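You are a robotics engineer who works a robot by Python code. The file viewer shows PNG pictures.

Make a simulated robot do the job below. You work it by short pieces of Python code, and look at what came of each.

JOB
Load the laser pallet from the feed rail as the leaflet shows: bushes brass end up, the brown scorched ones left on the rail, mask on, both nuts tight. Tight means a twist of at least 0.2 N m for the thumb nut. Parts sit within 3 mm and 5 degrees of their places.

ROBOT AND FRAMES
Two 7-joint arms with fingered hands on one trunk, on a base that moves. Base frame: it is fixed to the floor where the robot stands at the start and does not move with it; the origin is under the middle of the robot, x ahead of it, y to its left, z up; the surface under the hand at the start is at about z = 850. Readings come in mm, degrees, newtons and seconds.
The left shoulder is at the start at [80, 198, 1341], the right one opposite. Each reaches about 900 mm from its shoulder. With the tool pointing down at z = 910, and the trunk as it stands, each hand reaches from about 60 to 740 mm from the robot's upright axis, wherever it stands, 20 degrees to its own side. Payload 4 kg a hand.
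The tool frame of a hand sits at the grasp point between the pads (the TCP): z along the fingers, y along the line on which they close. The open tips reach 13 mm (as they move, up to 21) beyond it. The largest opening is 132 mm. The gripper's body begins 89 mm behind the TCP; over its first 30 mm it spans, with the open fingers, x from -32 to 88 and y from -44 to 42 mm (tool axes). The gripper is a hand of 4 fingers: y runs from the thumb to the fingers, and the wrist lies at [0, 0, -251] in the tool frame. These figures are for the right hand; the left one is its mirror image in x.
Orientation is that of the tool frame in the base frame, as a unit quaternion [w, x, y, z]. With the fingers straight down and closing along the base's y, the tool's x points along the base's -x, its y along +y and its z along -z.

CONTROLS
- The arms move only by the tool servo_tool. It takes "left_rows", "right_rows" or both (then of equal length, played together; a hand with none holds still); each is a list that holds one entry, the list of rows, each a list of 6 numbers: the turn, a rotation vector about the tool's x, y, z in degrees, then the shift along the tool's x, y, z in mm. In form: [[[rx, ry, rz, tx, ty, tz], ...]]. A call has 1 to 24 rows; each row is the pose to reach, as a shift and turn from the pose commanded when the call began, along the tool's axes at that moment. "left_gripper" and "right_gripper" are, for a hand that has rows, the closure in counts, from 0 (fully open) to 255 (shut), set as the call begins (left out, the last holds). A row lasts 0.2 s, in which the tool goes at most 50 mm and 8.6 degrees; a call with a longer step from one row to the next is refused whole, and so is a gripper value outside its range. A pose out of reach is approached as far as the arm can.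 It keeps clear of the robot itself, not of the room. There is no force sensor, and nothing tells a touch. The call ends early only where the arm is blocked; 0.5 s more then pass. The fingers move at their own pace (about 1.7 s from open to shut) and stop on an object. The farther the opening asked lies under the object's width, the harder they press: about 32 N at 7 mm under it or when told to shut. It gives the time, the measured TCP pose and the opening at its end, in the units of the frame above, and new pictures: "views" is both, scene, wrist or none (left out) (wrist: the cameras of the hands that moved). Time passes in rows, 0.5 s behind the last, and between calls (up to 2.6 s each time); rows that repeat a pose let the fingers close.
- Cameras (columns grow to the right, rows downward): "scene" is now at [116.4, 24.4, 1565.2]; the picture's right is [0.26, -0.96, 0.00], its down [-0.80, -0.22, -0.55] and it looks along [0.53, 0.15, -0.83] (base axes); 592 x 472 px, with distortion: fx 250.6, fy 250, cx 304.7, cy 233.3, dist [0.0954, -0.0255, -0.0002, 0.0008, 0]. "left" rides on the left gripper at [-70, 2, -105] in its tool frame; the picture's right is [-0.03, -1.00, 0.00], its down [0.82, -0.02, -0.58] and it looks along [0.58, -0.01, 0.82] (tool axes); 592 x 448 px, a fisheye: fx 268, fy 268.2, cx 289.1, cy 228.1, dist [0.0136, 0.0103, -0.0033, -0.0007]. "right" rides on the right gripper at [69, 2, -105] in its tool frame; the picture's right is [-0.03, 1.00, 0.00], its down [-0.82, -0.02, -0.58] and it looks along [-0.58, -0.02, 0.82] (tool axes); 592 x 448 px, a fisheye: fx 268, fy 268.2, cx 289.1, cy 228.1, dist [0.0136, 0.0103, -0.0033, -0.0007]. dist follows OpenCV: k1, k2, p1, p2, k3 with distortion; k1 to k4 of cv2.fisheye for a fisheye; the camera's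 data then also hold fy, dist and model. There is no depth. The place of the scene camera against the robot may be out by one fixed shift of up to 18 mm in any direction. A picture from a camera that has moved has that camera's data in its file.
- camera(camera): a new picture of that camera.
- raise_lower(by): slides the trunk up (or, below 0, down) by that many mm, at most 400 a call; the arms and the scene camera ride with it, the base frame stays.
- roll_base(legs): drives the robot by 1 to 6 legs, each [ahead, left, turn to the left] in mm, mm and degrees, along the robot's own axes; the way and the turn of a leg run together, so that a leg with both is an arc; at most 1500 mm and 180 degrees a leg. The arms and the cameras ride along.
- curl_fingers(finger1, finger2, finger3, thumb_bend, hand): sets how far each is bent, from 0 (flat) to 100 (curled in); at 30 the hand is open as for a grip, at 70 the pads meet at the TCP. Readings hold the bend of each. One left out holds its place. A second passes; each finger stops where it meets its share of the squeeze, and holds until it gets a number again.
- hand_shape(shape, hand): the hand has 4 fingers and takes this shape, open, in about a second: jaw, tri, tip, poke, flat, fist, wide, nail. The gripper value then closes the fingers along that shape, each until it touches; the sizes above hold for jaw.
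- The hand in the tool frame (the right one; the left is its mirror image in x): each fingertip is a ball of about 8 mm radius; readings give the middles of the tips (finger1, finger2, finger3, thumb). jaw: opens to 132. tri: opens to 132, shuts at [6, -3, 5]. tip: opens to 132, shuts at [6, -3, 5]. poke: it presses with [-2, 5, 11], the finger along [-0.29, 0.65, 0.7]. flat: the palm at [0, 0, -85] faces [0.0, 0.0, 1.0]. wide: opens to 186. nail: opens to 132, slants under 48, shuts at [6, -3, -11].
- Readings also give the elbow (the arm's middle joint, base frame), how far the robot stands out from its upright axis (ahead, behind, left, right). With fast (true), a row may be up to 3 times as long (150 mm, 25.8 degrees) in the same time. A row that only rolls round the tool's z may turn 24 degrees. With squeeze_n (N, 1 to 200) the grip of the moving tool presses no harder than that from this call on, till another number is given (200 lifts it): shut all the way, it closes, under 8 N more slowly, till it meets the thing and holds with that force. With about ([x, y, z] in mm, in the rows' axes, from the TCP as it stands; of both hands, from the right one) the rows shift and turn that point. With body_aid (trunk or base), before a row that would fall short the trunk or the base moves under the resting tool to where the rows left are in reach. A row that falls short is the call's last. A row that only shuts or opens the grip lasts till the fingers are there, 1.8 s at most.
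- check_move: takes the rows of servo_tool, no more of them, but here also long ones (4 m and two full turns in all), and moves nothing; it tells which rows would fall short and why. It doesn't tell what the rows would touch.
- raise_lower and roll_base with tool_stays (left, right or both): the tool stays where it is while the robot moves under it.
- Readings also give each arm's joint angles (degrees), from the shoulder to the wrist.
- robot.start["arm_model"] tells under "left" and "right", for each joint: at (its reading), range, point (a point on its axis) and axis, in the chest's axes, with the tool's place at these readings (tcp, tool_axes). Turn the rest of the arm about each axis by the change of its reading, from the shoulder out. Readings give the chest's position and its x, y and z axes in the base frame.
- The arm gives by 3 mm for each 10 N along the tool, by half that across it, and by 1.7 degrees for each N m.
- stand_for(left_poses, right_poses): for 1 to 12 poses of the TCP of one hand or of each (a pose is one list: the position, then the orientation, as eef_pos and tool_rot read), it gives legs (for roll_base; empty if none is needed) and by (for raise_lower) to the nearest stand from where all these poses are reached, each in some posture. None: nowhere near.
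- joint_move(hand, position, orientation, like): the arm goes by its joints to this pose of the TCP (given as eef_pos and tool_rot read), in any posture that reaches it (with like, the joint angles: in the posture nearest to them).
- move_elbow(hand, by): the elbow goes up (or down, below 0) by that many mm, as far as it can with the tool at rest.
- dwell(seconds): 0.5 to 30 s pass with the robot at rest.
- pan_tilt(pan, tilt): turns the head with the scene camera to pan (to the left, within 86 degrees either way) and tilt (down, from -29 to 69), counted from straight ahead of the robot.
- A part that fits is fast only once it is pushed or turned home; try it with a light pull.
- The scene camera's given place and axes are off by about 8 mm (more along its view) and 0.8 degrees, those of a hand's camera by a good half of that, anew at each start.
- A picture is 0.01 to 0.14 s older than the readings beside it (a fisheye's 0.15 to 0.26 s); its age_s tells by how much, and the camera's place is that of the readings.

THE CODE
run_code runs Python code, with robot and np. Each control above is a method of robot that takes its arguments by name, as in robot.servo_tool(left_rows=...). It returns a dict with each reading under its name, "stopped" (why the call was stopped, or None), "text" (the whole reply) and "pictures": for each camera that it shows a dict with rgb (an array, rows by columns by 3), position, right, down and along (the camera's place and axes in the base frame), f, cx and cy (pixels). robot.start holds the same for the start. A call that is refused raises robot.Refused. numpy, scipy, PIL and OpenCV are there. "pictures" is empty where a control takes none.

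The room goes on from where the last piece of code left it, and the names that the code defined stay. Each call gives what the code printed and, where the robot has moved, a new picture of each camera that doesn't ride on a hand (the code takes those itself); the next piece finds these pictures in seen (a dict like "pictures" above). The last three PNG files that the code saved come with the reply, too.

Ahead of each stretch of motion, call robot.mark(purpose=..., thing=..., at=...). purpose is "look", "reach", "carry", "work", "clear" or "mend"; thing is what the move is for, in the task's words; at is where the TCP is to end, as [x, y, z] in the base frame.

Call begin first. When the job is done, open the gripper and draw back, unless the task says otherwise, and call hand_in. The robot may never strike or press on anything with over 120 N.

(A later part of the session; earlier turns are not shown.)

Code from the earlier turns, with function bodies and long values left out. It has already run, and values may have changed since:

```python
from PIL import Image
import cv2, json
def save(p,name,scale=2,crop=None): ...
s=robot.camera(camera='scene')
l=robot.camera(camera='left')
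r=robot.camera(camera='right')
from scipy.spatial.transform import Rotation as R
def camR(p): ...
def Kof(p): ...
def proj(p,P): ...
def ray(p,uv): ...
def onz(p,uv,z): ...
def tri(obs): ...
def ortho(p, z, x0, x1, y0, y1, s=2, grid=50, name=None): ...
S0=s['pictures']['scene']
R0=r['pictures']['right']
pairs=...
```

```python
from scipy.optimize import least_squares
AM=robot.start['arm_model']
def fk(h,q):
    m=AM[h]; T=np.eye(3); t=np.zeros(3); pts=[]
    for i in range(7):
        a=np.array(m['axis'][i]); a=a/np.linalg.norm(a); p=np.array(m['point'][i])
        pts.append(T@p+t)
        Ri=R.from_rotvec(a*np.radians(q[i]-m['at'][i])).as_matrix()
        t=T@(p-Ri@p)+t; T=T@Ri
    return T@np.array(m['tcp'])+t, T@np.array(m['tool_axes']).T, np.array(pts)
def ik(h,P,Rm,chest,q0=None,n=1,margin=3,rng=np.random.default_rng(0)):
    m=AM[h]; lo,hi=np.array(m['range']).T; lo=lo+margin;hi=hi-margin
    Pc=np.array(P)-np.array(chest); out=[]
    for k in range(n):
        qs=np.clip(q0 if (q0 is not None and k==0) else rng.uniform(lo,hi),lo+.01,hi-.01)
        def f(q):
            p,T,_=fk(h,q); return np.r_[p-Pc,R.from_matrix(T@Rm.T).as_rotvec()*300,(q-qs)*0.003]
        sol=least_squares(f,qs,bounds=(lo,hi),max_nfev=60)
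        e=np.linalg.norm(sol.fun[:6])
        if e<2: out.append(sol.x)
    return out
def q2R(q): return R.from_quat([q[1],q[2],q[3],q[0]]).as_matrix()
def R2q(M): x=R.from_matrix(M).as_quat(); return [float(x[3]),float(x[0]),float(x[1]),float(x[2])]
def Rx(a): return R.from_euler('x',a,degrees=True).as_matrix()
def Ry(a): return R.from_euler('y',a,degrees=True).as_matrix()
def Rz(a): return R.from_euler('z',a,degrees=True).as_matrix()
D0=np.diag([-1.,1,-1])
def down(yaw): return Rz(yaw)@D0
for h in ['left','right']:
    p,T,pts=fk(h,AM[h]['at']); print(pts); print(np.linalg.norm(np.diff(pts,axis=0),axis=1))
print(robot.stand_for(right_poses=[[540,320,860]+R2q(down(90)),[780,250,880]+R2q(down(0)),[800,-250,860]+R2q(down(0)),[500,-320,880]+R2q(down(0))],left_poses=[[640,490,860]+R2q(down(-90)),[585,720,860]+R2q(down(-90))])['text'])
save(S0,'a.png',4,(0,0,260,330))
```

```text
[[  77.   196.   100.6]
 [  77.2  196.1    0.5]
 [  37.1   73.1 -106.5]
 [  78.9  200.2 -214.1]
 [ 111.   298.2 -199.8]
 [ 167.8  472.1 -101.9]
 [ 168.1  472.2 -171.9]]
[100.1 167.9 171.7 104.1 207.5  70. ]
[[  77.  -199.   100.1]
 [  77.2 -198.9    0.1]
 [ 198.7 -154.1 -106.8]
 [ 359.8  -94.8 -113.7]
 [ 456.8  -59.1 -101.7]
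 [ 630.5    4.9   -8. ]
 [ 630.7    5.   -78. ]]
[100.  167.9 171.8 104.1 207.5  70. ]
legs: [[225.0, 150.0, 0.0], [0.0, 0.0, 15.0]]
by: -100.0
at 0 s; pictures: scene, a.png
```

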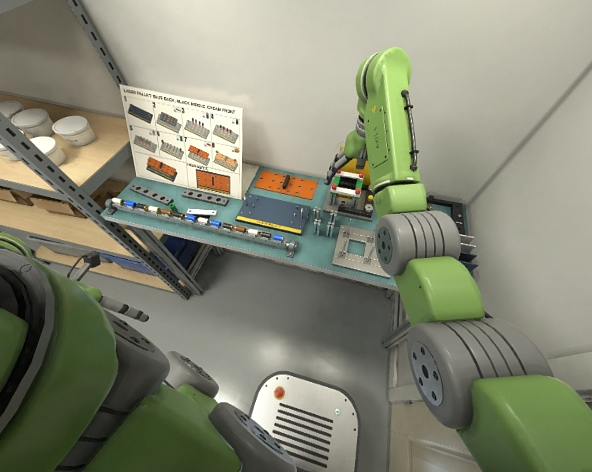

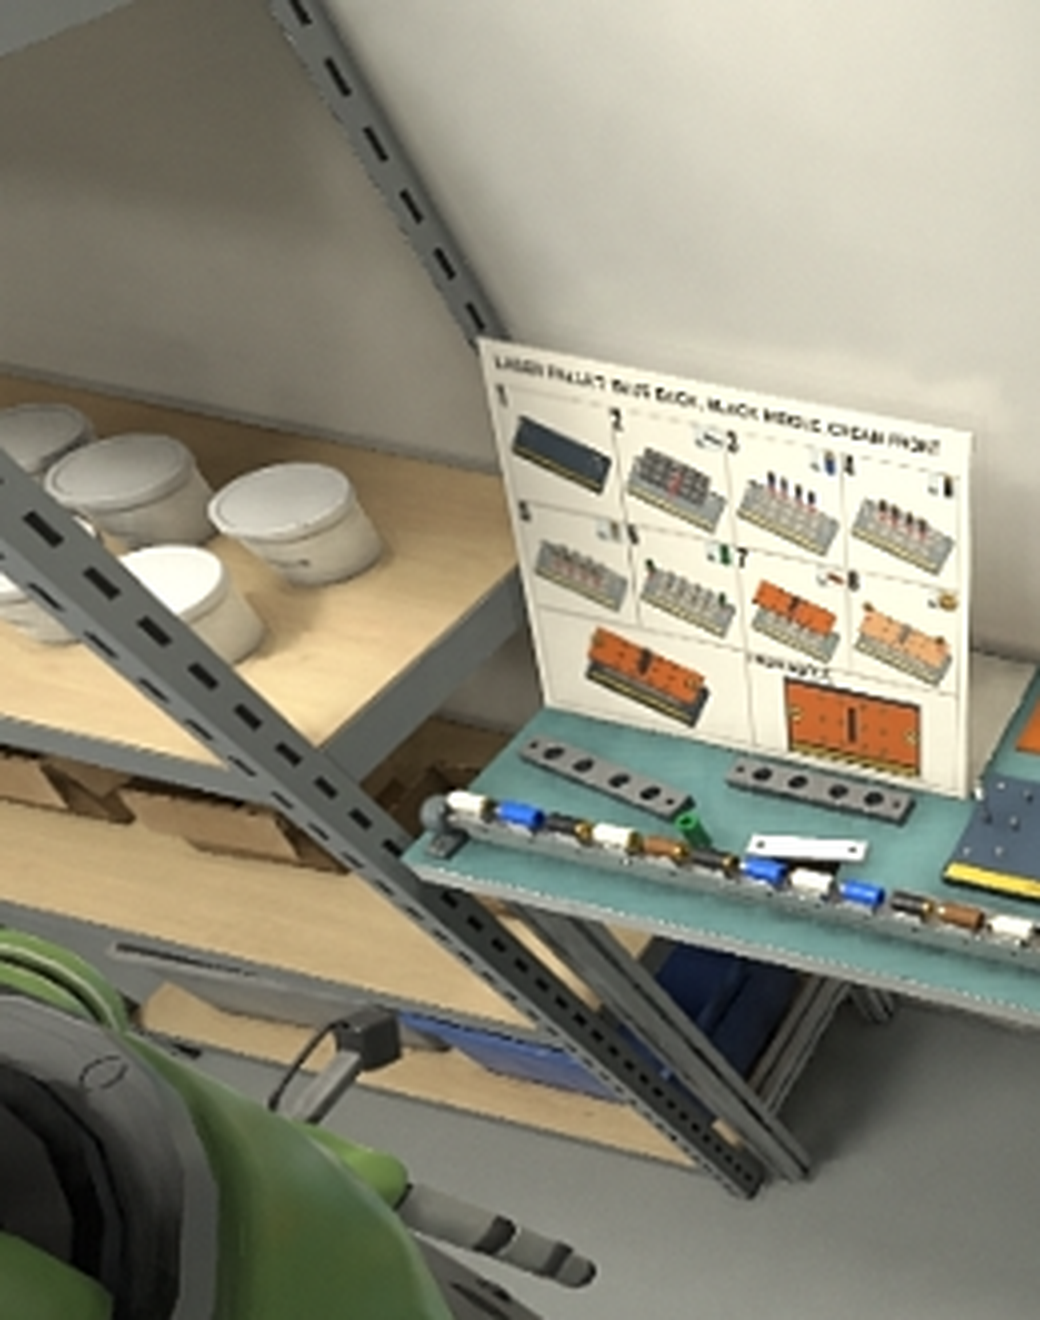

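```python
def unit(v): v=np.array(v,float); return v/np.linalg.norm(v)
def rot(a,deg):
    a=unit(a); t=np.radians(deg); K=np.array([[0,-a[2],a[1]],[a[2],0,-a[0]],[-a[1],a[0],0]])
    return np.eye(3)+np.sin(t)*K+(1-np.cos(t))*K@K
def sp1(a,u,v):
    u=u-a*(a@u); v=v-a*(a@v); return np.degrees(np.arctan2(a@np.cross(u,v),u@v))
def wrap(a): return (a+180)%360-180
GEO={}
for h in AM:
    m=AM[h]; P=np.array(m['point']); A=[unit(a) for a in m['axis']]; at=np.array(m['at'])
    e=np.cross([0,0,1],A[1]); e=unit(e)
    pl=lambda v:(np.hypot(v@e,v[2]),np.degrees(np.arctan2(v[2],v@e)))
    L1,a1=pl(P[2]-P[1]);L2,a2=pl(P[3]-P[2]);L3,a3=pl(P[5]-P[3])
    GEO[h]=dict(S=P[1],az=np.degrees(np.arctan2(e[1],e[0])),L=(L1,L2,L3),off=(a1-at[1],a2-at[1]-at[2],a3-at[1:4].sum()),A=A,at=at,T0=np.array(m['tool_axes']).T,sg=np.sign(A[0][2]),rng=np.array(m['range']))
def aik(h,P,Rm,chest,phis=np.arange(-70,80,4.)):
    g=GEO[h]; W=np.array(P)-251.3*Rm[:,2]-np.array(chest)-g['S']; A=g['A']; at=g['at']; L1,L2,L3=g['L']; out=[]
    q1=wrap(at[0]+g['sg']*(np.degrees(np.arctan2(W[1],W[0]))-g['az'])); r=np.hypot(W[0],W[1])
    for phi in phis:
        sm=phi+90; a3=np.radians(sm+g['off'][2]); x=r-L3*np.cos(a3); y=W[2]-L3*np.sin(a3)
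        c=(x*x+y*y-L1*L1-L2*L2)/(2*L1*L2)
        if abs(c)>1: continue
        for sg in (1,-1):
            b=sg*np.arccos(c); a1=np.degrees(np.arctan2(y,x)-np.arctan2(L2*np.sin(b),L1+L2*np.cos(b)))
            q2=wrap(a1-g['off'][0]); q3=wrap(a1+np.degrees(b)-g['off'][1]-q2); q4=sm-q2-q3
            q=np.array([q1,q2,q3,q4])
            if (q<g['rng'][:4,0]).any() or (q>g['rng'][:4,1]).any(): continue
            T=rot(A[0],q1-at[0])@rot(A[1],sm-at[1:4].sum()); M=T.T@Rm@g['T0'].T
            p=A[6]; v=M@p; w1,w2=A[4],A[5]; d=w1@w2
            al=(d*(w2@p)-w1@v)/(d*d-1); be=(d*(w1@v)-w2@p)/(d*d-1); cr=np.cross(w1,w2)
            g2=(1-al*al-be*be-2*al*be*d)/(cr@cr)
            if g2<0: continue
            for s2 in (1,-1):
                z=al*w1+be*w2+s2*np.sqrt(g2)*cr
                t6=sp1(w2,p,z); t5=sp1(w1,z,v); M7=(rot(w1,t5)@rot(w2,t6)).T@M
                u=unit(np.cross(p,[1,0,0])); t7=sp1(p,u,M7@u)
                qq=np.r_[q,wrap(at[4:]+np.array([t5,t6,t7]))]
                if (qq>=g['rng'][:,0]).all() and (qq<=g['rng'][:,1]).all(): out.append(qq)
    return np.array(out)
def margin(h,q): r_=GEO[h]['rng']; return np.minimum(q-r_[:,0],r_[:,1]-q).min(axis=-1)
def best(h,P,Rm,chest,br=1):
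    o=aik(h,P,Rm,chest)
    if len(o): o=o[o[:,5]*br>0]
    if not len(o): return None
    return o[np.argmax(margin(h,o))]
def frame(z,x): z=unit(z); x=unit(np.array(x)-z*(z@np.array(x))); return np.array([x,np.cross(z,x),z]).T
def lean(h,az,t,camhigh):
    # hand leans t deg from upright toward azimuth az
    c,s_=np.cos(np.radians(az)),np.sin(np.radians(az)); t=np.radians(t)
    d=np.array([c*np.sin(t),s_*np.sin(t),np.cos(t)]); n=np.array([-c*np.cos(t),-s_*np.cos(t),np.sin(t)])
    sg=(1 if h=='right' else -1)*(1 if camhigh else -1)
    return frame(-d,sg*n)
print(best('right',[635.5,8,1078],D0,[2.4,1.2,1339.6]))
ch=[130,380,1340]
for h in ['right','left']:
    print(h,'down');
    for yaw in (0,90,180,-90): print('  ',yaw,best(h,[640,255,880],down(yaw),ch))
    for hi in (True,False):
        t=58 if hi else 32
        for az in (90,-90):
            for y in (230,500,760):
                print(h,'pick hi',hi,az,y,best(h,[515,y,890],lean(h,az,t,hi),ch),best(h,[515,y,890],lean(h,az,t,hi),ch,-1))
        for az in (90,135,180,-135,-90):
            print(h,'place hi',hi,az,best(h,[645,255,895],lean(h,az,t,hi),ch),best(h,[645,255,895],lean(h,az,t,hi),ch,-1))
```

```text
[-20.3  48.4  35.8  27.8 120.8 146.7  51.1]
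right down
   0 [ -9.7  -5.9  55.5  54.5 132.1 131.2  51.9]
   90 [ -9.7  -5.9  55.5  54.5 132.1 131.2 -38.1]
   180 [  -9.7   -5.9   55.5   54.5  132.1  131.2 -128.1]
   -90 [ -9.7  -5.9  55.5  54.5 132.1 131.2 141.9]
right pick hi True 90 230 [-40.4 -16.9  78.4  14.4  72.3 151.1 -26.8] [ -40.4  -16.9   78.4   14.4   17.8 -151.1  -81.3]
right pick hi True 90 500 None None
right pick hi True 90 760 None None
right pick hi True -90 230 None [  28.1  -31.1   70.8   44.3  108.3 -142.2   34.7]
right pick hi True -90 500 [ -19.   -40.2   82.1   38.1 -143.9   81.4  158.2] [-19.  -19.4  32.6  82.8  82.8 -92.5  43.1]
right pick hi True -90 760 [ -49.9   26.5   -4.5   70.  -151.3   59.7 -161.9] [-49.9  13.9  24.9  49.2  62.1 -56.3  45.4]
right place hi True 90 [-33.2  25.9  26.7  27.5  72.2 145.4 -30.5] [ -33.2   25.9   26.7   27.5    8.4 -145.4  -94.3]
right place hi True 135 [-38.  -12.4  32.9  75.5  89.1 105.8 -42.4] [ -38.   -27.7   71.5   40.2  -28.9  -97.2 -149.1]
right place hi True 180 [-18.2 -43.7  47.   88.7 143.1  44.5 -71.3] [-18.2 -34.5  30.4 100.1 -10.6 -48.8 130.5]
right place hi True -135 [  15.   -48.9   85.3   43.5 -140.8   69.8  168.5] [ 15.  -15.5  15.1 100.5  75.2 -84.3  50. ]
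right place hi True -90 None [  17.6    5.    37.7   45.3  103.7 -130.7   36.3]
right pick hi False 90 230 [-30.6 -33.9  78.4  51.5  93.5 144.3 146.3] [ -30.6  -33.9   78.4   51.5   28.  -144.3   80.8]
right pick hi False 90 500 [-55.7  26.9  36.9  24.2  97.8 151.7 168.7] [ -55.7   26.9   36.9   24.2   44.2 -151.7  115.1]
right pick hi False 90 760 None None
right pick hi False -90 230 [ 15.3 -25.7  45.2  88.5 152.2 149.6 -64.6] [  15.3  -39.2   70.4   68.8   83.  -135.7 -136.8]
right pick hi False -90 500 None [ -31.1  -16.2   41.4   82.7   62.4 -109.8 -109. ]
right pick hi False -90 760 None [ -55.4   31.8   13.9   50.3   42.6  -82.9 -103.2]
right place hi False 90 [-25.3   5.6  51.2  39.3  96.4 139.  145.4] [ -25.3    3.6   60.8   27.6   19.  -132.7   69.5]
right place hi False 135 [-26.1 -11.5  41.1  78.4 110.  117.9 114.9] [ -26.1  -11.5   41.1   78.4    9.5 -117.9   14.3]
right place hi False 180 [-13.6  -6.    7.4 114.5 140.9 102.4  70.4] [-13.6 -19.7  32.8  98.9  22.2 -97.1 -47.7]
right place hi False -135 None [   3.4  -12.7   29.9   94.8   58.3 -109.   -98.8]
right place hi False -90 [  7.7   8.2  22.1  77.7 159.1 140.9 -51.2] [   7.7   -5.4   54.3   51.1   78.7 -128.7 -134.9]
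left down
   0 [-36.6  28.4  21.8  49.8 136.6 124.5 -97. ]
   90 [-36.6  28.4  21.8  49.8 136.6 124.5  -7. ]
   180 [-36.6  28.4  21.8  49.8 136.6 124.5  83. ]
   -90 None
left pick hi True 90 230 [ -23.4  -37.4   81.3   36.1 -142.3   76.7  162.3] [-23.4 -17.1  31.7  81.5  80.  -87.8  43.9]
left pick hi True 90 500 None [  24.   -30.1   60.8   57.3  109.3 -140.4   39.3]
left pick hi True 90 760 None None
left pick hi True -90 230 None None
left pick hi True -90 500 [-43.2 -10.8  73.8  13.1  69.7 156.1 -28.9] [ -43.2  -10.8   73.8   13.1   23.8 -156.1  -74.7]
left pick hi True -90 760 [ -5.4 -22.5  32.8  85.7  80.1 121.  -43.8] [  -5.4  -30.5   49.    73.5  -18.3 -117.8 -139.3]
left place hi True 90 [ -13.9   -2.    60.6   21.4 -145.9   86.9  153.4] [-13.9   7.8  25.2  59.1  85.7 -95.1  37.9]
left place hi True 135 [ -30.7  -38.7   83.7   35.  -158.6   29.8 -131.7] [-30.7 -19.6  36.1  79.5  31.2 -47.1  80. ]
left place hi True 180 [-55.   -4.4  26.8  73.7 108.4  76.3 -47.1] [ -55.   -21.3   83.1   14.2  -43.3  -62.2 -169.7]
left place hi True -135 [-58.7  42.    8.3  25.7  86.4 114.9 -19. ] [ -58.7   42.     8.3   25.7  -17.4 -114.9 -122.8]
left place hi True -90 None None
left pick hi False 90 230 None [ -34.7  -12.1   38.8   81.3   60.3 -107.6 -107.1]
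left pick hi False 90 500 [ 10.5 -17.3  27.8 101.5 151.8 151.5 -59.5] [  10.5  -34.2   58.7   79.5   85.1 -137.3 -129.3]
left pick hi False 90 760 [ 45.8 -10.9  79.9  19.  146.6 143.5 -98.5] [  45.8  -10.2   72.1   30.2   87.3 -151.9 -156.8]
left pick hi False -90 230 [-57.3  38.6  18.7  30.7  97.7 152.7 169.4] [ -57.3   37.3   28.1   18.6   39.1 -143.8  111.7]
left pick hi False -90 500 [-34.2 -29.6  76.7  48.9  91.6 148.  146.7] [ -34.2  -29.6   76.7   48.9   32.  -148.1   87.2]
left pick hi False -90 760 [  9.4 -27.   45.2  89.9 103.9 125.2 118.5] [   9.4  -27.    45.2   89.9   11.9 -125.2   26.5]
left place hi False 90 None [ -23.2   13.1   25.6   65.3   64.7 -109.8 -117.6]
left place hi False 135 [-33.4   9.9   8.1  94.  156.9  96.7  49.8] [-33.4  -2.5  33.5  77.   33.6 -91.5 -74.1]
left place hi False 180 [-46.5   8.7  21.4  77.9 125.4 102.8 101.8] [-46.5   0.3  40.3  63.4   7.1 -97.8 -14.8]
left place hi False -135 [-50.4  28.6  20.7  46.6 106.3 121.2 139.7] [ -50.4   28.6   20.7   46.6    9.6 -121.3   43. ]
left place hi False -90 None None
at 0 s; pictures: none, as the robot has not moved
```

```python
ch0=np.array(robot.start['chest position'])
def simj(h,q0,q1,ch,n=11):
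    for t in np.linspace(0,1,n):
        q=np.array(q0)*(1-t)+np.array(q1)*t; p,T,pts=fk(h,q); print('  ',p+ch,T[:,2].round(2),'wrist',pts[5]+ch,'elb',pts[3]+ch)
for h,P,yaw in (('right',[440,-80,1020],90),('left',[430,260,1020],90),('left',[430,260,1020],-90)):
    o=aik(h,P,down(yaw),ch0); o=o[o[:,5]<0]; print(h,yaw,o)
    q=best(h,P,down(yaw),ch0,-1)
    if q is not None: simj(h,AM[h]['at'],q,ch0)
```

```text
Traceback (most recent call last):
  File "code6", line 7, in <module>
    o=aik(h,P,down(yaw),ch0); o=o[o[:,5]<0]; print(h,yaw,o)
                                  ~^^^^^
IndexError: too many indices for array: array is 1-dimensional, but 2 were indexed
at 0 s; pictures: none, as the robot has not moved
```

```python
def best(h,P,Rm,chest,br=-1):
    o=aik(h,P,Rm,chest,np.arange(-70,80,2.))
    if len(o): o=o[o[:,5]*br>0]
    if not len(o): return None
    return o[np.argmax(margin(h,o))]
print('r   ',list(range(760,1120,40)))
for rr in range(200,660,50):
    row=[]
    for z in range(760,1120,40):
        q=best('right',[77+rr,-199,z],down(90),[0,0,1340]); row.append(-1 if q is None else int(margin('right',q)))
    print(rr,row)
```

```text
r    [760, 800, 840, 880, 920, 960, 1000, 1040, 1080]
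200 [30, 29, 25, 17, 10, 0, -1, -1, -1]
250 [31, 36, 28, 21, 13, 6, -1, -1, -1]
300 [31, 36, 32, 25, 17, 8, -1, -1, -1]
350 [31, 36, 36, 28, 19, 11, -1, -1, -1]
400 [30, 36, 36, 30, 21, 14, 6, -1, -1]
450 [28, 33, 36, 36, 28, 21, 12, 6, -1]
500 [24, 30, 35, 36, 32, 29, 21, 17, 12]
550 [17, 23, 28, 35, 36, 30, 25, 21, 14]
600 [-1, -1, -1, 25, 30, 35, 29, 25, 21]
650 [-1, -1, -1, -1, -1, -1, -1, -1, -1]
at 0 s; pictures: none, as the robot has not moved
```

```python
def mg(h,P,Rm,ch):
    o=aik(h,P,Rm,ch,np.arange(-40,60,5.))
    if len(o): o=o[o[:,5]<0]
    return -1 if not len(o) else int(margin(h,o).max())
tests=[('right',[515,230,950],lean('right',-90,58,True)),('right',[515,230,890],lean('right',-90,58,True)),('right',[515,790,890],lean('right',-90,58,True)),
('right',[680,305,885],lean('right',-135,32,False)),('right',[610,205,950],lean('right',-135,32,False)),('right',[540,320,980],down(90)),('right',[780,250,880],down(0)),('right',[645,155,980],down(90)),
('left',[515,270,890],lean('left',90,58,True)),('left',[515,500,950],lean('left',90,58,True)),('left',[680,205,885],lean('left',135,32,False)),('left',[610,305,950],lean('left',135,32,False)),('left',[640,490,860],down(90)),('left',[585,700,990],down(90)),('left',[680,255,865],down(90))]
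for x in (60,110,160):
    for y in (300,380,440):
        for z in (1340,1385,1425):
            print(x,y,z,[mg(h,P,Rm,[x,y,z]) for h,P,Rm in tests])
```

```text
60 300 1340 [29, 38, -1, 52, 46, 17, -1, 21, 53, 15, 54, 51, 36, 21, 24]
60 300 1385 [37, 42, -1, 54, 53, 22, -1, 31, 55, 17, 41, 56, 31, 21, -1]
60 300 1425 [42, 44, -1, 40, 57, 31, -1, 36, 47, 23, 43, 53, 24, 21, -1]
60 380 1340 [19, 27, 20, 51, 43, 9, -1, 21, 53, 22, 43, 52, 39, 15, -1]
60 380 1385 [27, 33, -1, 55, 53, 21, -1, 31, 56, 27, 31, 56, 37, 21, -1]
60 380 1425 [31, 38, -1, 47, 55, 31, -1, 32, 43, 32, 34, 52, 33, 25, -1]
60 440 1340 [15, 21, 40, 51, 41, 9, -1, 22, 51, 31, 34, 57, 39, 11, -1]
60 440 1385 [16, 23, 31, 55, 48, 21, -1, 31, 54, 37, 25, 53, 40, 21, -1]
60 440 1425 [22, 28, 16, 47, 51, 27, -1, 31, 40, 44, -1, 59, 29, 31, -1]
110 300 1340 [26, 35, -1, 56, 46, 9, 17, 18, 45, 6, 53, 51, 36, 10, 39]
110 300 1385 [31, 40, -1, 49, 45, 21, -1, 23, 44, 15, 55, 46, 36, 20, 27]
110 300 1425 [39, 45, -1, 56, 45, 28, -1, 31, 50, 18, 49, 48, 28, 20, 28]
110 380 1340 [12, 22, 37, 52, 39, 9, 19, 17, 47, 17, 54, 54, 39, 9, 21]
110 380 1385 [21, 28, 26, 54, 46, 16, -1, 22, 46, 23, 40, 52, 41, 19, -1]
110 380 1425 [28, 34, -1, 56, 46, 21, -1, 31, 53, 28, 42, 56, 38, 23, -1]
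110 440 1340 [6, 16, 46, 52, 38, 6, 31, 19, 52, 28, 41, 49, 39, 9, -1]
110 440 1385 [15, 23, 41, 54, 46, 13, 13, 25, 51, 33, 37, 60, 47, 16, -1]
110 440 1425 [18, 24, 29, 51, 50, 21, -1, 30, 51, 39, 33, 49, 45, 21, -1]
160 300 1340 [22, 28, 22, 53, 36, 8, 36, 9, 36, -1, 53, 39, 31, 9, 39]
160 300 1385 [27, 35, -1, 52, 37, 15, 26, 21, 44, 8, 53, 40, 36, 16, 45]
160 300 1425 [32, 41, -1, 49, 35, 21, 24, 27, 40, 16, 56, 38, 32, 17, 36]
160 380 1340 [8, 16, 37, 53, 37, 3, 39, 9, 38, 10, 53, 47, 31, 3, 38]
160 380 1385 [16, 22, 36, 48, 38, 11, 36, 21, 45, 17, 55, 45, 41, 10, 30]
160 380 1425 [22, 31, 28, 51, 37, 21, 24, 27, 43, 24, 49, 45, 43, 21, 31]
160 440 1340 [-1, 8, 51, 53, 32, 2, 39, 9, 42, 24, 54, 53, 35, 1, 28]
160 440 1385 [8, 17, 42, 48, 37, 10, 34, 21, 45, 29, 40, 50, 45, 9, 15]
160 440 1425 [16, 24, 41, 51, 40, 21, 32, 29, 47, 34, 42, 54, 47, 21, -1]
at 0 s; pictures: none, as the robot has not moved
```

```python
ch1=ch0+[0,0,70]
for h,P,Rm in (('right',[420,-80,1010],down(90)),('left',[410,270,1010],down(90)),('left',[410,270,1010],down(-90))):
    q=best(h,P,Rm,ch1,-1); print(h,q)
    if q is not None: simj(h,AM[h]['at'],q,ch1)
```

```text
right [ -19.1  -30.6   78.6   64.    59.1 -146.7 -101.8]
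   [ 633.7    6.5 1150.3] [ 0.  0. -1.] wrist [ 632.9    6.1 1401.6] elb [ 362.2  -93.6 1295.9]
   [ 703.5  -94.9 1157.1] [ 0.3 -0.4 -0.9] wrist [ 618.3   -0.5 1373.8] elb [ 346.6 -100.  1270.5]
   [ 763.7 -151.2 1221.3] [ 0.7 -0.6 -0.5] wrist [ 601.1   -8.  1348.6] elb [ 328.4 -107.2 1247.6]
   [ 797.3 -144.3 1308.6] [ 0.9 -0.5 -0.1] wrist [ 581.8  -16.2 1326.1] elb [ 308.1 -115.1 1227.6]
   [ 795.7  -78.2 1377.8] [ 0.9 -0.2  0.3] wrist [ 560.6  -24.9 1306.7] elb [ 286.  -123.5 1210.6]
   [ 759.6   20.9 1395.7] [0.9 0.2 0.4] wrist [ 538.1  -34.  1290.6] elb [ 262.5 -132.4 1196.9]
   [ 697.   113.8 1349.7] [0.7 0.6 0.3] wrist [ 514.6  -43.4 1277.9] elb [ 238.1 -141.4 1186.6]
   [ 619.9  162.  1252.2] [ 0.5  0.8 -0.1] wrist [ 490.6  -52.9 1268.6] elb [ 213.2 -150.6 1179.8]
   [ 541.1  141.7 1136.4] [ 0.3  0.8 -0.5] wrist [ 466.5  -62.2 1262.8] elb [ 188.3 -159.6 1176.4]
   [ 471.8   53.  1043.9] [ 0.1  0.5 -0.9] wrist [ 442.9  -71.3 1260.4] elb [ 163.7 -168.4 1176.5]
   [ 420.   -80.1 1010. ] [-0. -0. -1.] wrist [ 420.   -80.1 1261.3] elb [ 140.  -176.8 1179.8]
left [  12.4  -36.9   80.8   68.1   59.2 -146.7 -133.3]
   [ 171.   473.6 1056.4] [ 0.  0. -1.] wrist [ 170.2  473.3 1307.7] elb [  81.3  201.4 1195.5]
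   [ 106.2  552.2 1086. ] [-0.4  0.3 -0.9] wrist [ 200.2  466.7 1302.8] elb [  83.1  204.4 1193.6]
   [ 105.7  634.9 1171.2] [-0.5  0.7 -0.5] wrist [ 229.8  456.9 1298. ] elb [  85.6  207.2 1191.8]
   [ 181.3  682.3 1277.3] [-0.3  0.9 -0.1] wrist [ 258.6  443.8 1293.2] elb [  88.7  209.5 1190. ]
   [ 312.9  666.2 1362.3] [0.1 0.9 0.3] wrist [ 286.4  427.5 1288.5] elb [  92.4  211.3 1188.4]
   [ 457.3  582.5 1392.4] [0.6 0.7 0.4] wrist [ 312.6  408.  1283.9] elb [  96.5  212.4 1186.8]
   [ 566.6  455.  1354.5] [0.9 0.3 0.3] wrist [ 337.1  385.6 1279.3] elb [ 101.   212.9 1185.3]
   [ 607.9  326.3 1260.9] [ 1.  -0.1 -0.1] wrist [ 359.3  360.4 1274.8] elb [ 105.8  212.6 1183.8]
   [ 576.5  240.2 1145.2] [ 0.8 -0.4 -0.5] wrist [ 379.1  332.6 1270.3] elb [ 110.8  211.4 1182.4]
   [ 496.7  222.7 1049.8] [ 0.4 -0.3 -0.9] wrist [ 396.1  302.4 1265.9] elb [ 115.8  209.4 1181.2]
   [ 410.2  270.1 1010.2] [-0. -0. -1.] wrist [ 410.1  270.2 1261.5] elb [ 120.7  206.5 1180. ]
left [  12.4  -36.9   80.8   68.1   59.2 -146.7   46.7]
   [ 171.   473.6 1056.4] [ 0.  0. -1.] wrist [ 170.2  473.3 1307.7] elb [  81.3  201.4 1195.5]
   [ 106.2  552.2 1086. ] [-0.4  0.3 -0.9] wrist [ 200.2  466.7 1302.8] elb [  83.1  204.4 1193.6]
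   [ 105.7  634.9 1171.2] [-0.5  0.7 -0.5] wrist [ 229.8  456.9 1298. ] elb [  85.6  207.2 1191.8]
   [ 181.3  682.3 1277.4] [-0.3  0.9 -0.1] wrist [ 258.6  443.8 1293.2] elb [  88.7  209.5 1190. ]
   [ 312.8  666.2 1362.4] [0.1 0.9 0.3] wrist [ 286.4  427.5 1288.5] elb [  92.4  211.3 1188.4]
   [ 457.3  582.5 1392.5] [0.6 0.7 0.4] wrist [ 312.6  408.  1283.9] elb [  96.5  212.4 1186.8]
   [ 566.6  454.9 1354.5] [0.9 0.3 0.3] wrist [ 337.1  385.6 1279.3] elb [ 101.   212.9 1185.3]
   [ 607.9  326.2 1260.8] [ 1.  -0.1 -0.1] wrist [ 359.3  360.4 1274.8] elb [ 105.8  212.6 1183.8]
   [ 576.4  240.2 1145.1] [ 0.8 -0.4 -0.5] wrist [ 379.1  332.6 1270.3] elb [ 110.8  211.4 1182.4]
   [ 496.6  222.8 1049.7] [ 0.4 -0.3 -0.9] wrist [ 396.1  302.4 1265.9] elb [ 115.8  209.4 1181.2]
   [ 410.1  270.2 1010.2] [-0. -0. -1.] wrist [ 410.1  270.2 1261.5] elb [ 120.7  206.5 1180. ]
at 0 s; pictures: none, as the robot has not moved
```

```python
from scipy.spatial.transform import Slerp
ST={'r':robot.start}
CMD={}
def upd(r): ST['r']=r; return r
def pose(h,r=None):
    r=r or ST['r']; return np.array(r[h+'_eef_pos'],float), q2R(r[h+'_tool_rot'])
def sync(h): CMD[h]=pose(h)
def ang(A,B): return np.degrees(R.from_matrix(A.T@B).magnitude())
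def path(start,wps,v=40,w=7.5,rnd=0.0,ease=True):
    # wps: (P,R) or (P,R,v); rounds corners over rnd rows
    Ps=[np.array(start[0],float)];Rs=[start[1]];T=[0.]
    for wp in wps:
        P=np.array(wp[0],float);Rm=wp[1] if wp[1] is not None else Rs[-1]; vv=wp[2] if len(wp)>2 else v
        T.append(T[-1]+max(np.linalg.norm(P-Ps[-1])/vv,ang(Rs[-1],Rm)/w,1e-3)); Ps.append(P);Rs.append(Rm)
    T=np.array(T);Ps=np.array(Ps); sl=Slerp(T,R.from_matrix(np.array(Rs))); L=T[-1]
    e=min(1.0,L/2) if ease else 0
    n=max(1,int(np.ceil(L+e))); tt=np.arange(1,n+1)/n*(L+e)
    if e>0: u=np.where(tt<e,tt**2/(2*e),np.where(tt>L,L-(L+e-tt)**2/(2*e),tt-e/2))
    else: u=tt
    out=[]
    for x in np.clip(u,0,L):
        k=min(rnd,x,L-x); xs=np.clip(x+np.linspace(-k,k,7),0,L)
        out.append((np.array([np.interp(xs,T,Ps[:,i]).mean() for i in range(3)]),sl(xs).mean().as_matrix()))
    return out
def torows(start,ps):
    P0,R0_=start; rows=[]; prev=np.zeros(3)
    for P,Rm in ps:
        rv=R.from_matrix(R0_.T@Rm).as_rotvec(degrees=True)
        rows.append([float(x) for x in np.r_[rv,R0_.T@(P-P0)]])
    return rows
def status(h):
    r=ST['r']; P,Rm=pose(h); e=P-CMD[h][0] if h in CMD else 0
    print(h,'t',r['time_s'],'P',P,'err',e,'rot err',R.from_matrix(Rm@CMD[h][1].T).as_rotvec(degrees=True).round(2) if h in CMD else '','gap',r[h+'_finger_gap'],'q',np.array(r[h+'_joint angles']),'stopped',r['stopped'])
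def play(paths,grip={},views=None,**kw):
    n=max(len(p) for p in paths.values()); paths={h:p+[p[-1]]*(n-len(p)) for h,p in paths.items()}
    k=int(np.ceil(n/24)); m=int(np.ceil(n/k))
    for i in range(0,n,m):
        a=dict(kw)
        for h,p in paths.items():
            a[h+'_rows']=[torows(CMD[h],p[i:i+m])]
            if h in grip and i==0: a[h+'_gripper']=int(grip[h])
        if views and i+m>=n: a['views']=views
        r=upd(robot.servo_tool(**a))
        for h,p in paths.items(): CMD[h]=p[i:i+m][-1]
        if r['stopped']: print('STOPPED',r['text']); break
    for h in paths: status(h)
    return r
def chk(paths):
    for h,p in paths.items():
        idx=np.unique(np.linspace(0,len(p)-1,min(24,len(p))).round().astype(int))
        print(h,len(p),robot.check_move(**{h+'_rows':[torows(CMD[h],[p[i] for i in idx])]})['text'])
def cam(c):
    return robot.camera(camera=c)['pictures'][c]
robot.mark(purpose='reach',thing='nest strips',at=[570,290,1010])
r=upd(robot.raise_lower(by=70)); print(r['text']); sync('left');sync('right')
pl=path(CMD['left'],[([410,310,1005],down(90))]); pr=path(CMD['right'],[([420,-80,1005],down(90))],v=25)
chk({'left':pl,'right':pr})
```

```text
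time_s: 1.4
left_eef_pos: [173.6, 475.5, 1055.5]
left_tool_rot: [-0.001, -0.001, 1.0, -0.001]
left_finger_gap: 131.8
left_shape: jaw
left_bend: [30.0, 30.0, 30.0, 30.0]
left_fingertips: [[-17.6, 73.9, 4.6], [18.4, 74.0, 5.4], [18.5, -74.4, 5.0], [-17.9, -73.9, 5.3]]
left_joint angles: [71.8, -51.2, 90.8, 78.3, 106.0, 163.7, 124.2]
left_elbow: [82.4, 201.8, 1196.4]
right_eef_pos: [636.9, 7.6, 1147.4]
right_tool_rot: [-0.001, 0.0, 1.0, -0.001]
right_finger_gap: 132.1
right_shape: jaw
right_bend: [30.0, 30.0, 30.0, 30.0]
right_fingertips: [[18.3, 73.8, 5.3], [-18.9, 74.9, 5.0], [-18.4, -73.2, 4.7], [17.6, -74.4, 4.6]]
right_joint angles: [-20.2, 50.4, 26.1, 40.0, 111.0, 158.2, 41.2]
right_elbow: [362.1, -94.3, 1297.4]
trunk travel left (down, up): [-820.0, 20.0]
robot x, y, heading: [-2.3, -2.7, -0.1]
stands out: [698.0, 275.0, 558.0, 283.0]
chest position: [3.0, 2.4, 1407.8]
chest axes: [[1.0, 0.0, -0.0021], [0.0, 1.0, -0.0011], [0.0021, 0.0011, 1.0]]
head pan, tilt: [15.3, 56.5]
left 13 left hand would fall short: row 5, 6, 7, 8, 9, 10, 11, 12, 13 (row 5: the arm would meet the robot's body; short by 17.0 mm and 6.0 degrees; another posture of the arm reaches the last pose; with body_aid the robot looks for a place from which the rows are in reach)
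left fingertips at the last pose, as now bent (base frame): [[334.0, 326.0, 1001.0], [334.0, 290.0, 1001.0], [482.0, 289.0, 1001.0], [482.0, 325.0, 1001.0]]
right 14 every row is in reach
right fingertips at the last pose, as now bent (base frame): [[344.0, -99.0, 1001.0], [344.0, -63.0, 1001.0], [492.0, -63.0, 1001.0], [492.0, -99.0, 1001.0]]
at 1 s; pictures: scene
```

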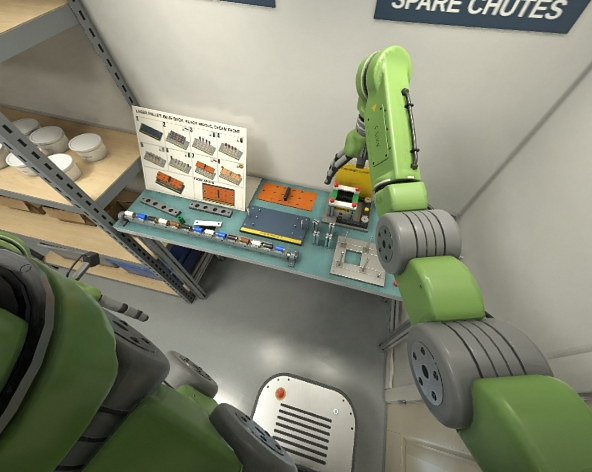

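```python
S1=seen['scene']; R1=cam('right')
pl=path(CMD['left'],[([340,470,1020],down(45)),([420,310,1005],down(90))],rnd=2); pr=path(CMD['right'],[([420,-80,1005],down(90))],v=25)
chk({'left':pl,'right':pr})
save(R1,'a.png',2)
```

```text
left 13 left hand would fall short: row 5, 6, 7, 8, 9, 10, 11, 12, 13 (row 5: joint 6, 7 at its end (1 is at the shoulder); short by 13.0 mm and 4.0 degrees; another posture of the arm reaches the last pose; with body_aid the robot looks for a place from which the rows are in reach)
left fingertips at the last pose, as now bent (base frame): [[344.0, 326.0, 1001.0], [344.0, 290.0, 1001.0], [492.0, 289.0, 1001.0], [492.0, 325.0, 1001.0]]
right 14 every row is in reach
right fingertips at the last pose, as now bent (base frame): [[344.0, -99.0, 1001.0], [344.0, -63.0, 1001.0], [492.0, -63.0, 1001.0], [492.0, -99.0, 1001.0]]
at 1 s; pictures: scene, a.png
```

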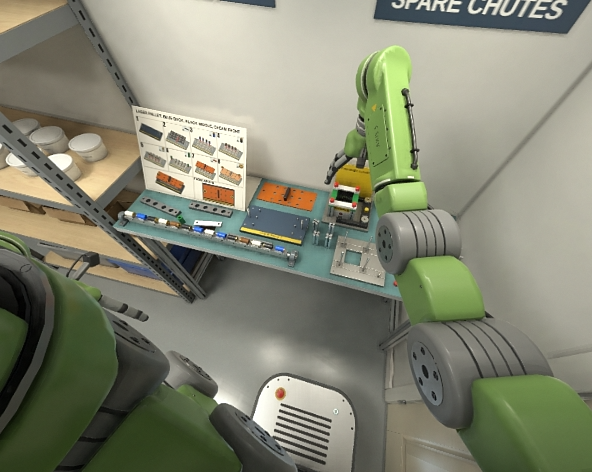

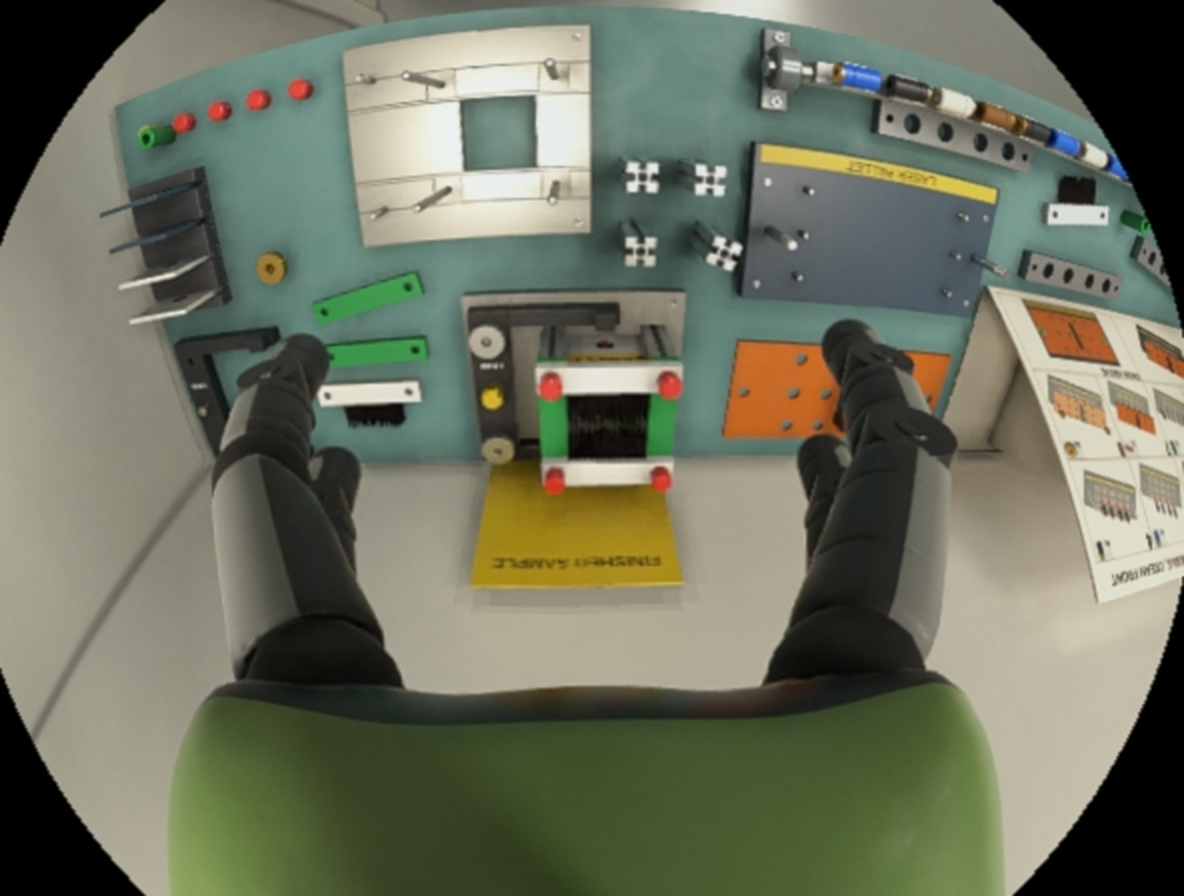

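```python
pl=path(CMD['left'],[([270,485,1030],down(-90)),([360,430,1015],down(-180)),([420,310,1005],down(-270))],w=13,rnd=3); pr=path(CMD['right'],[([420,-80,1005],down(90))],v=14,w=5)
t=robot.check_move(left_rows=[torows(CMD['left'],pl)])['text']; print(len(pl),len(pr),t)
print(np.array(torows(CMD['left'],pl)))
```

```text
22 21 left hand would fall short: row 15, 16, 17, 18, 19, 20, 21, 22 (row 15: joint 6, 7 at its end (1 is at the shoulder); short by 8.0 mm and 157.0 degrees; another posture of the arm reaches the last pose; with body_aid the robot looks for a place from which the rows are in reach)
left fingertips at the last pose, as now bent (base frame): [[344.0, 326.0, 1001.0], [344.0, 290.0, 1001.0], [492.0, 289.0, 1001.0], [492.0, 325.0, 1001.0]]
[[  -0.    -0.     6.4   -6.8    0.7    1.8]
 [  -0.     0.    19.2  -20.6    2.     5.4]
 [  -0.1   -0.    32.1  -34.4    3.3    9. ]
 [  -0.1   -0.    45.   -48.1    4.7   12.6]
 [  -0.1    0.    57.8  -61.9    5.3   16.1]
 [  -0.1    0.    70.7  -75.4    4.7   19.4]
 [  -0.2    0.    83.6  -88.9    2.7   22.5]
 [  -0.2    0.    96.5 -102.2   -0.6   25.4]
 [  -0.2    0.   109.3 -115.4   -5.1   28. ]
 [  -0.2    0.1  122.2 -128.4  -11.    30.5]
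 [  -0.2    0.1  135.1 -141.4  -18.2   32.7]
 [  -0.2    0.1  147.9 -153.9  -26.8   34.8]
 [  -0.2    0.1  160.8 -165.8  -36.7   36.8]
 [  -0.2    0.2  173.7 -177.1  -47.9   38.7]
 [   0.2   -0.2 -173.5 -187.8  -60.4   40.5]
 [   0.1   -0.2 -160.6 -197.9  -74.3   42.2]
 [   0.1   -0.2 -147.7 -207.4  -89.4   43.8]
 [   0.1   -0.2 -134.9 -216.3 -105.9   45.3]
 [   0.1   -0.2 -122.  -224.8 -123.    46.7]
 [   0.    -0.2 -109.1 -233.4 -140.2   48.2]
 [   0.    -0.2  -96.3 -241.9 -157.4   49.6]
 [   0.    -0.2  -89.9 -246.2 -165.9   50.3]]
at 1 s; pictures: scene
```

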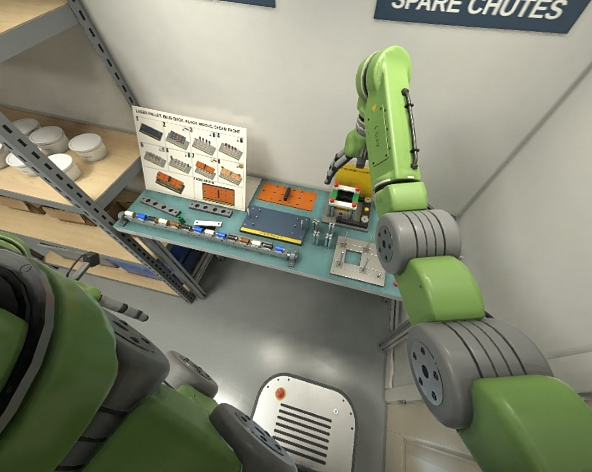

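```python
def torows(start,ps):
    P0,R0_=start; rows=[]; prev=np.zeros(3)
    for P,Rm in ps:
        rv=R.from_matrix(R0_.T@Rm).as_rotvec(degrees=True); n=np.linalg.norm(rv)
        if n>1e-6:
            alt=rv/n*(n-360)
            if np.linalg.norm(alt-prev)<np.linalg.norm(rv-prev): rv=alt
        prev=rv
        rows.append([float(x) for x in np.r_[rv,R0_.T@(P-P0)]])
    return rows
t=robot.check_move(left_rows=[torows(CMD['left'],pl)])['text']; print(t)
if 'every row' in t:
    play({'left':pl,'right':pr},fast=True)
    R2=cam('right'); L2=cam('left')
    r=upd(robot.roll_base(legs=[[150,370,0]])); print(r['text']); sync('left');sync('right')
    R3=cam('right'); L3=cam('left')
    save(R2,'a.png',2);save(R3,'b.png',2);save(L3,'c.png',2)
```

```text
every row is in reach
left fingertips at the last pose, as now bent (base frame): [[344.0, 326.0, 1001.0], [344.0, 290.0, 1001.0], [492.0, 289.0, 1001.0], [492.0, 325.0, 1001.0]]
left t 7.0 P [ 418.8  307.4 1007.1] err [-1.2 -2.6  2.1] rot err [ 0.2 -0.2 -0.2] gap 131.8 q [ 17.9 -38.1  90.3  55.2 128.4 136.6 -69.5] stopped None
right t 7.0 P [ 417.6  -81.3 1006.9] err [-2.4 -1.3  1.9] rot err [-0.  -0.3 -0.3] gap 132.1 q [-19.1 -37.7  90.4  54.7 128.5 136.5 -32. ] stopped None
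time_s: 10.3
left_eef_pos: [568.1, 686.4, 1005.5]
left_tool_rot: [0.001, -0.706, 0.708, 0.0]
left_finger_gap: 131.8
left_shape: jaw
left_bend: [30.0, 30.0, 30.0, 30.0]
left_fingertips: [[-17.6, 73.9, 4.6], [18.4, 74.0, 5.4], [18.5, -74.4, 5.0], [-17.9, -73.9, 5.3]]
left_joint angles: [17.9, -38.1, 90.3, 55.2, 128.4, 136.6, -69.5]
left_elbow: [279.0, 589.7, 1199.8]
right_eef_pos: [567.0, 298.0, 1007.4]
right_tool_rot: [0.001, -0.705, 0.709, -0.002]
right_finger_gap: 132.1
right_shape: jaw
right_bend: [30.0, 30.0, 30.0, 30.0]
right_fingertips: [[18.3, 73.8, 5.3], [-18.9, 74.9, 5.0], [-18.4, -73.2, 4.7], [17.6, -74.4, 4.6]]
right_joint angles: [-19.1, -37.7, 90.4, 54.7, 128.5, 136.5, -32.0]
right_elbow: [281.8, 197.5, 1202.9]
trunk travel left (down, up): [-818.0, 22.0]
robot x, y, heading: [147.5, 381.3, 0.0]
stands out: [502.0, 275.0, 402.0, 300.0]
chest position: [150.7, 380.8, 1408.0]
chest axes: [[1.0, -0.0001, -0.0015], [0.0001, 1.0, -0.0012], [0.0015, 0.0012, 1.0]]
head pan, tilt: [15.3, 56.5]
at 10 s; pictures: scene, a.png, b.png, c.png
```

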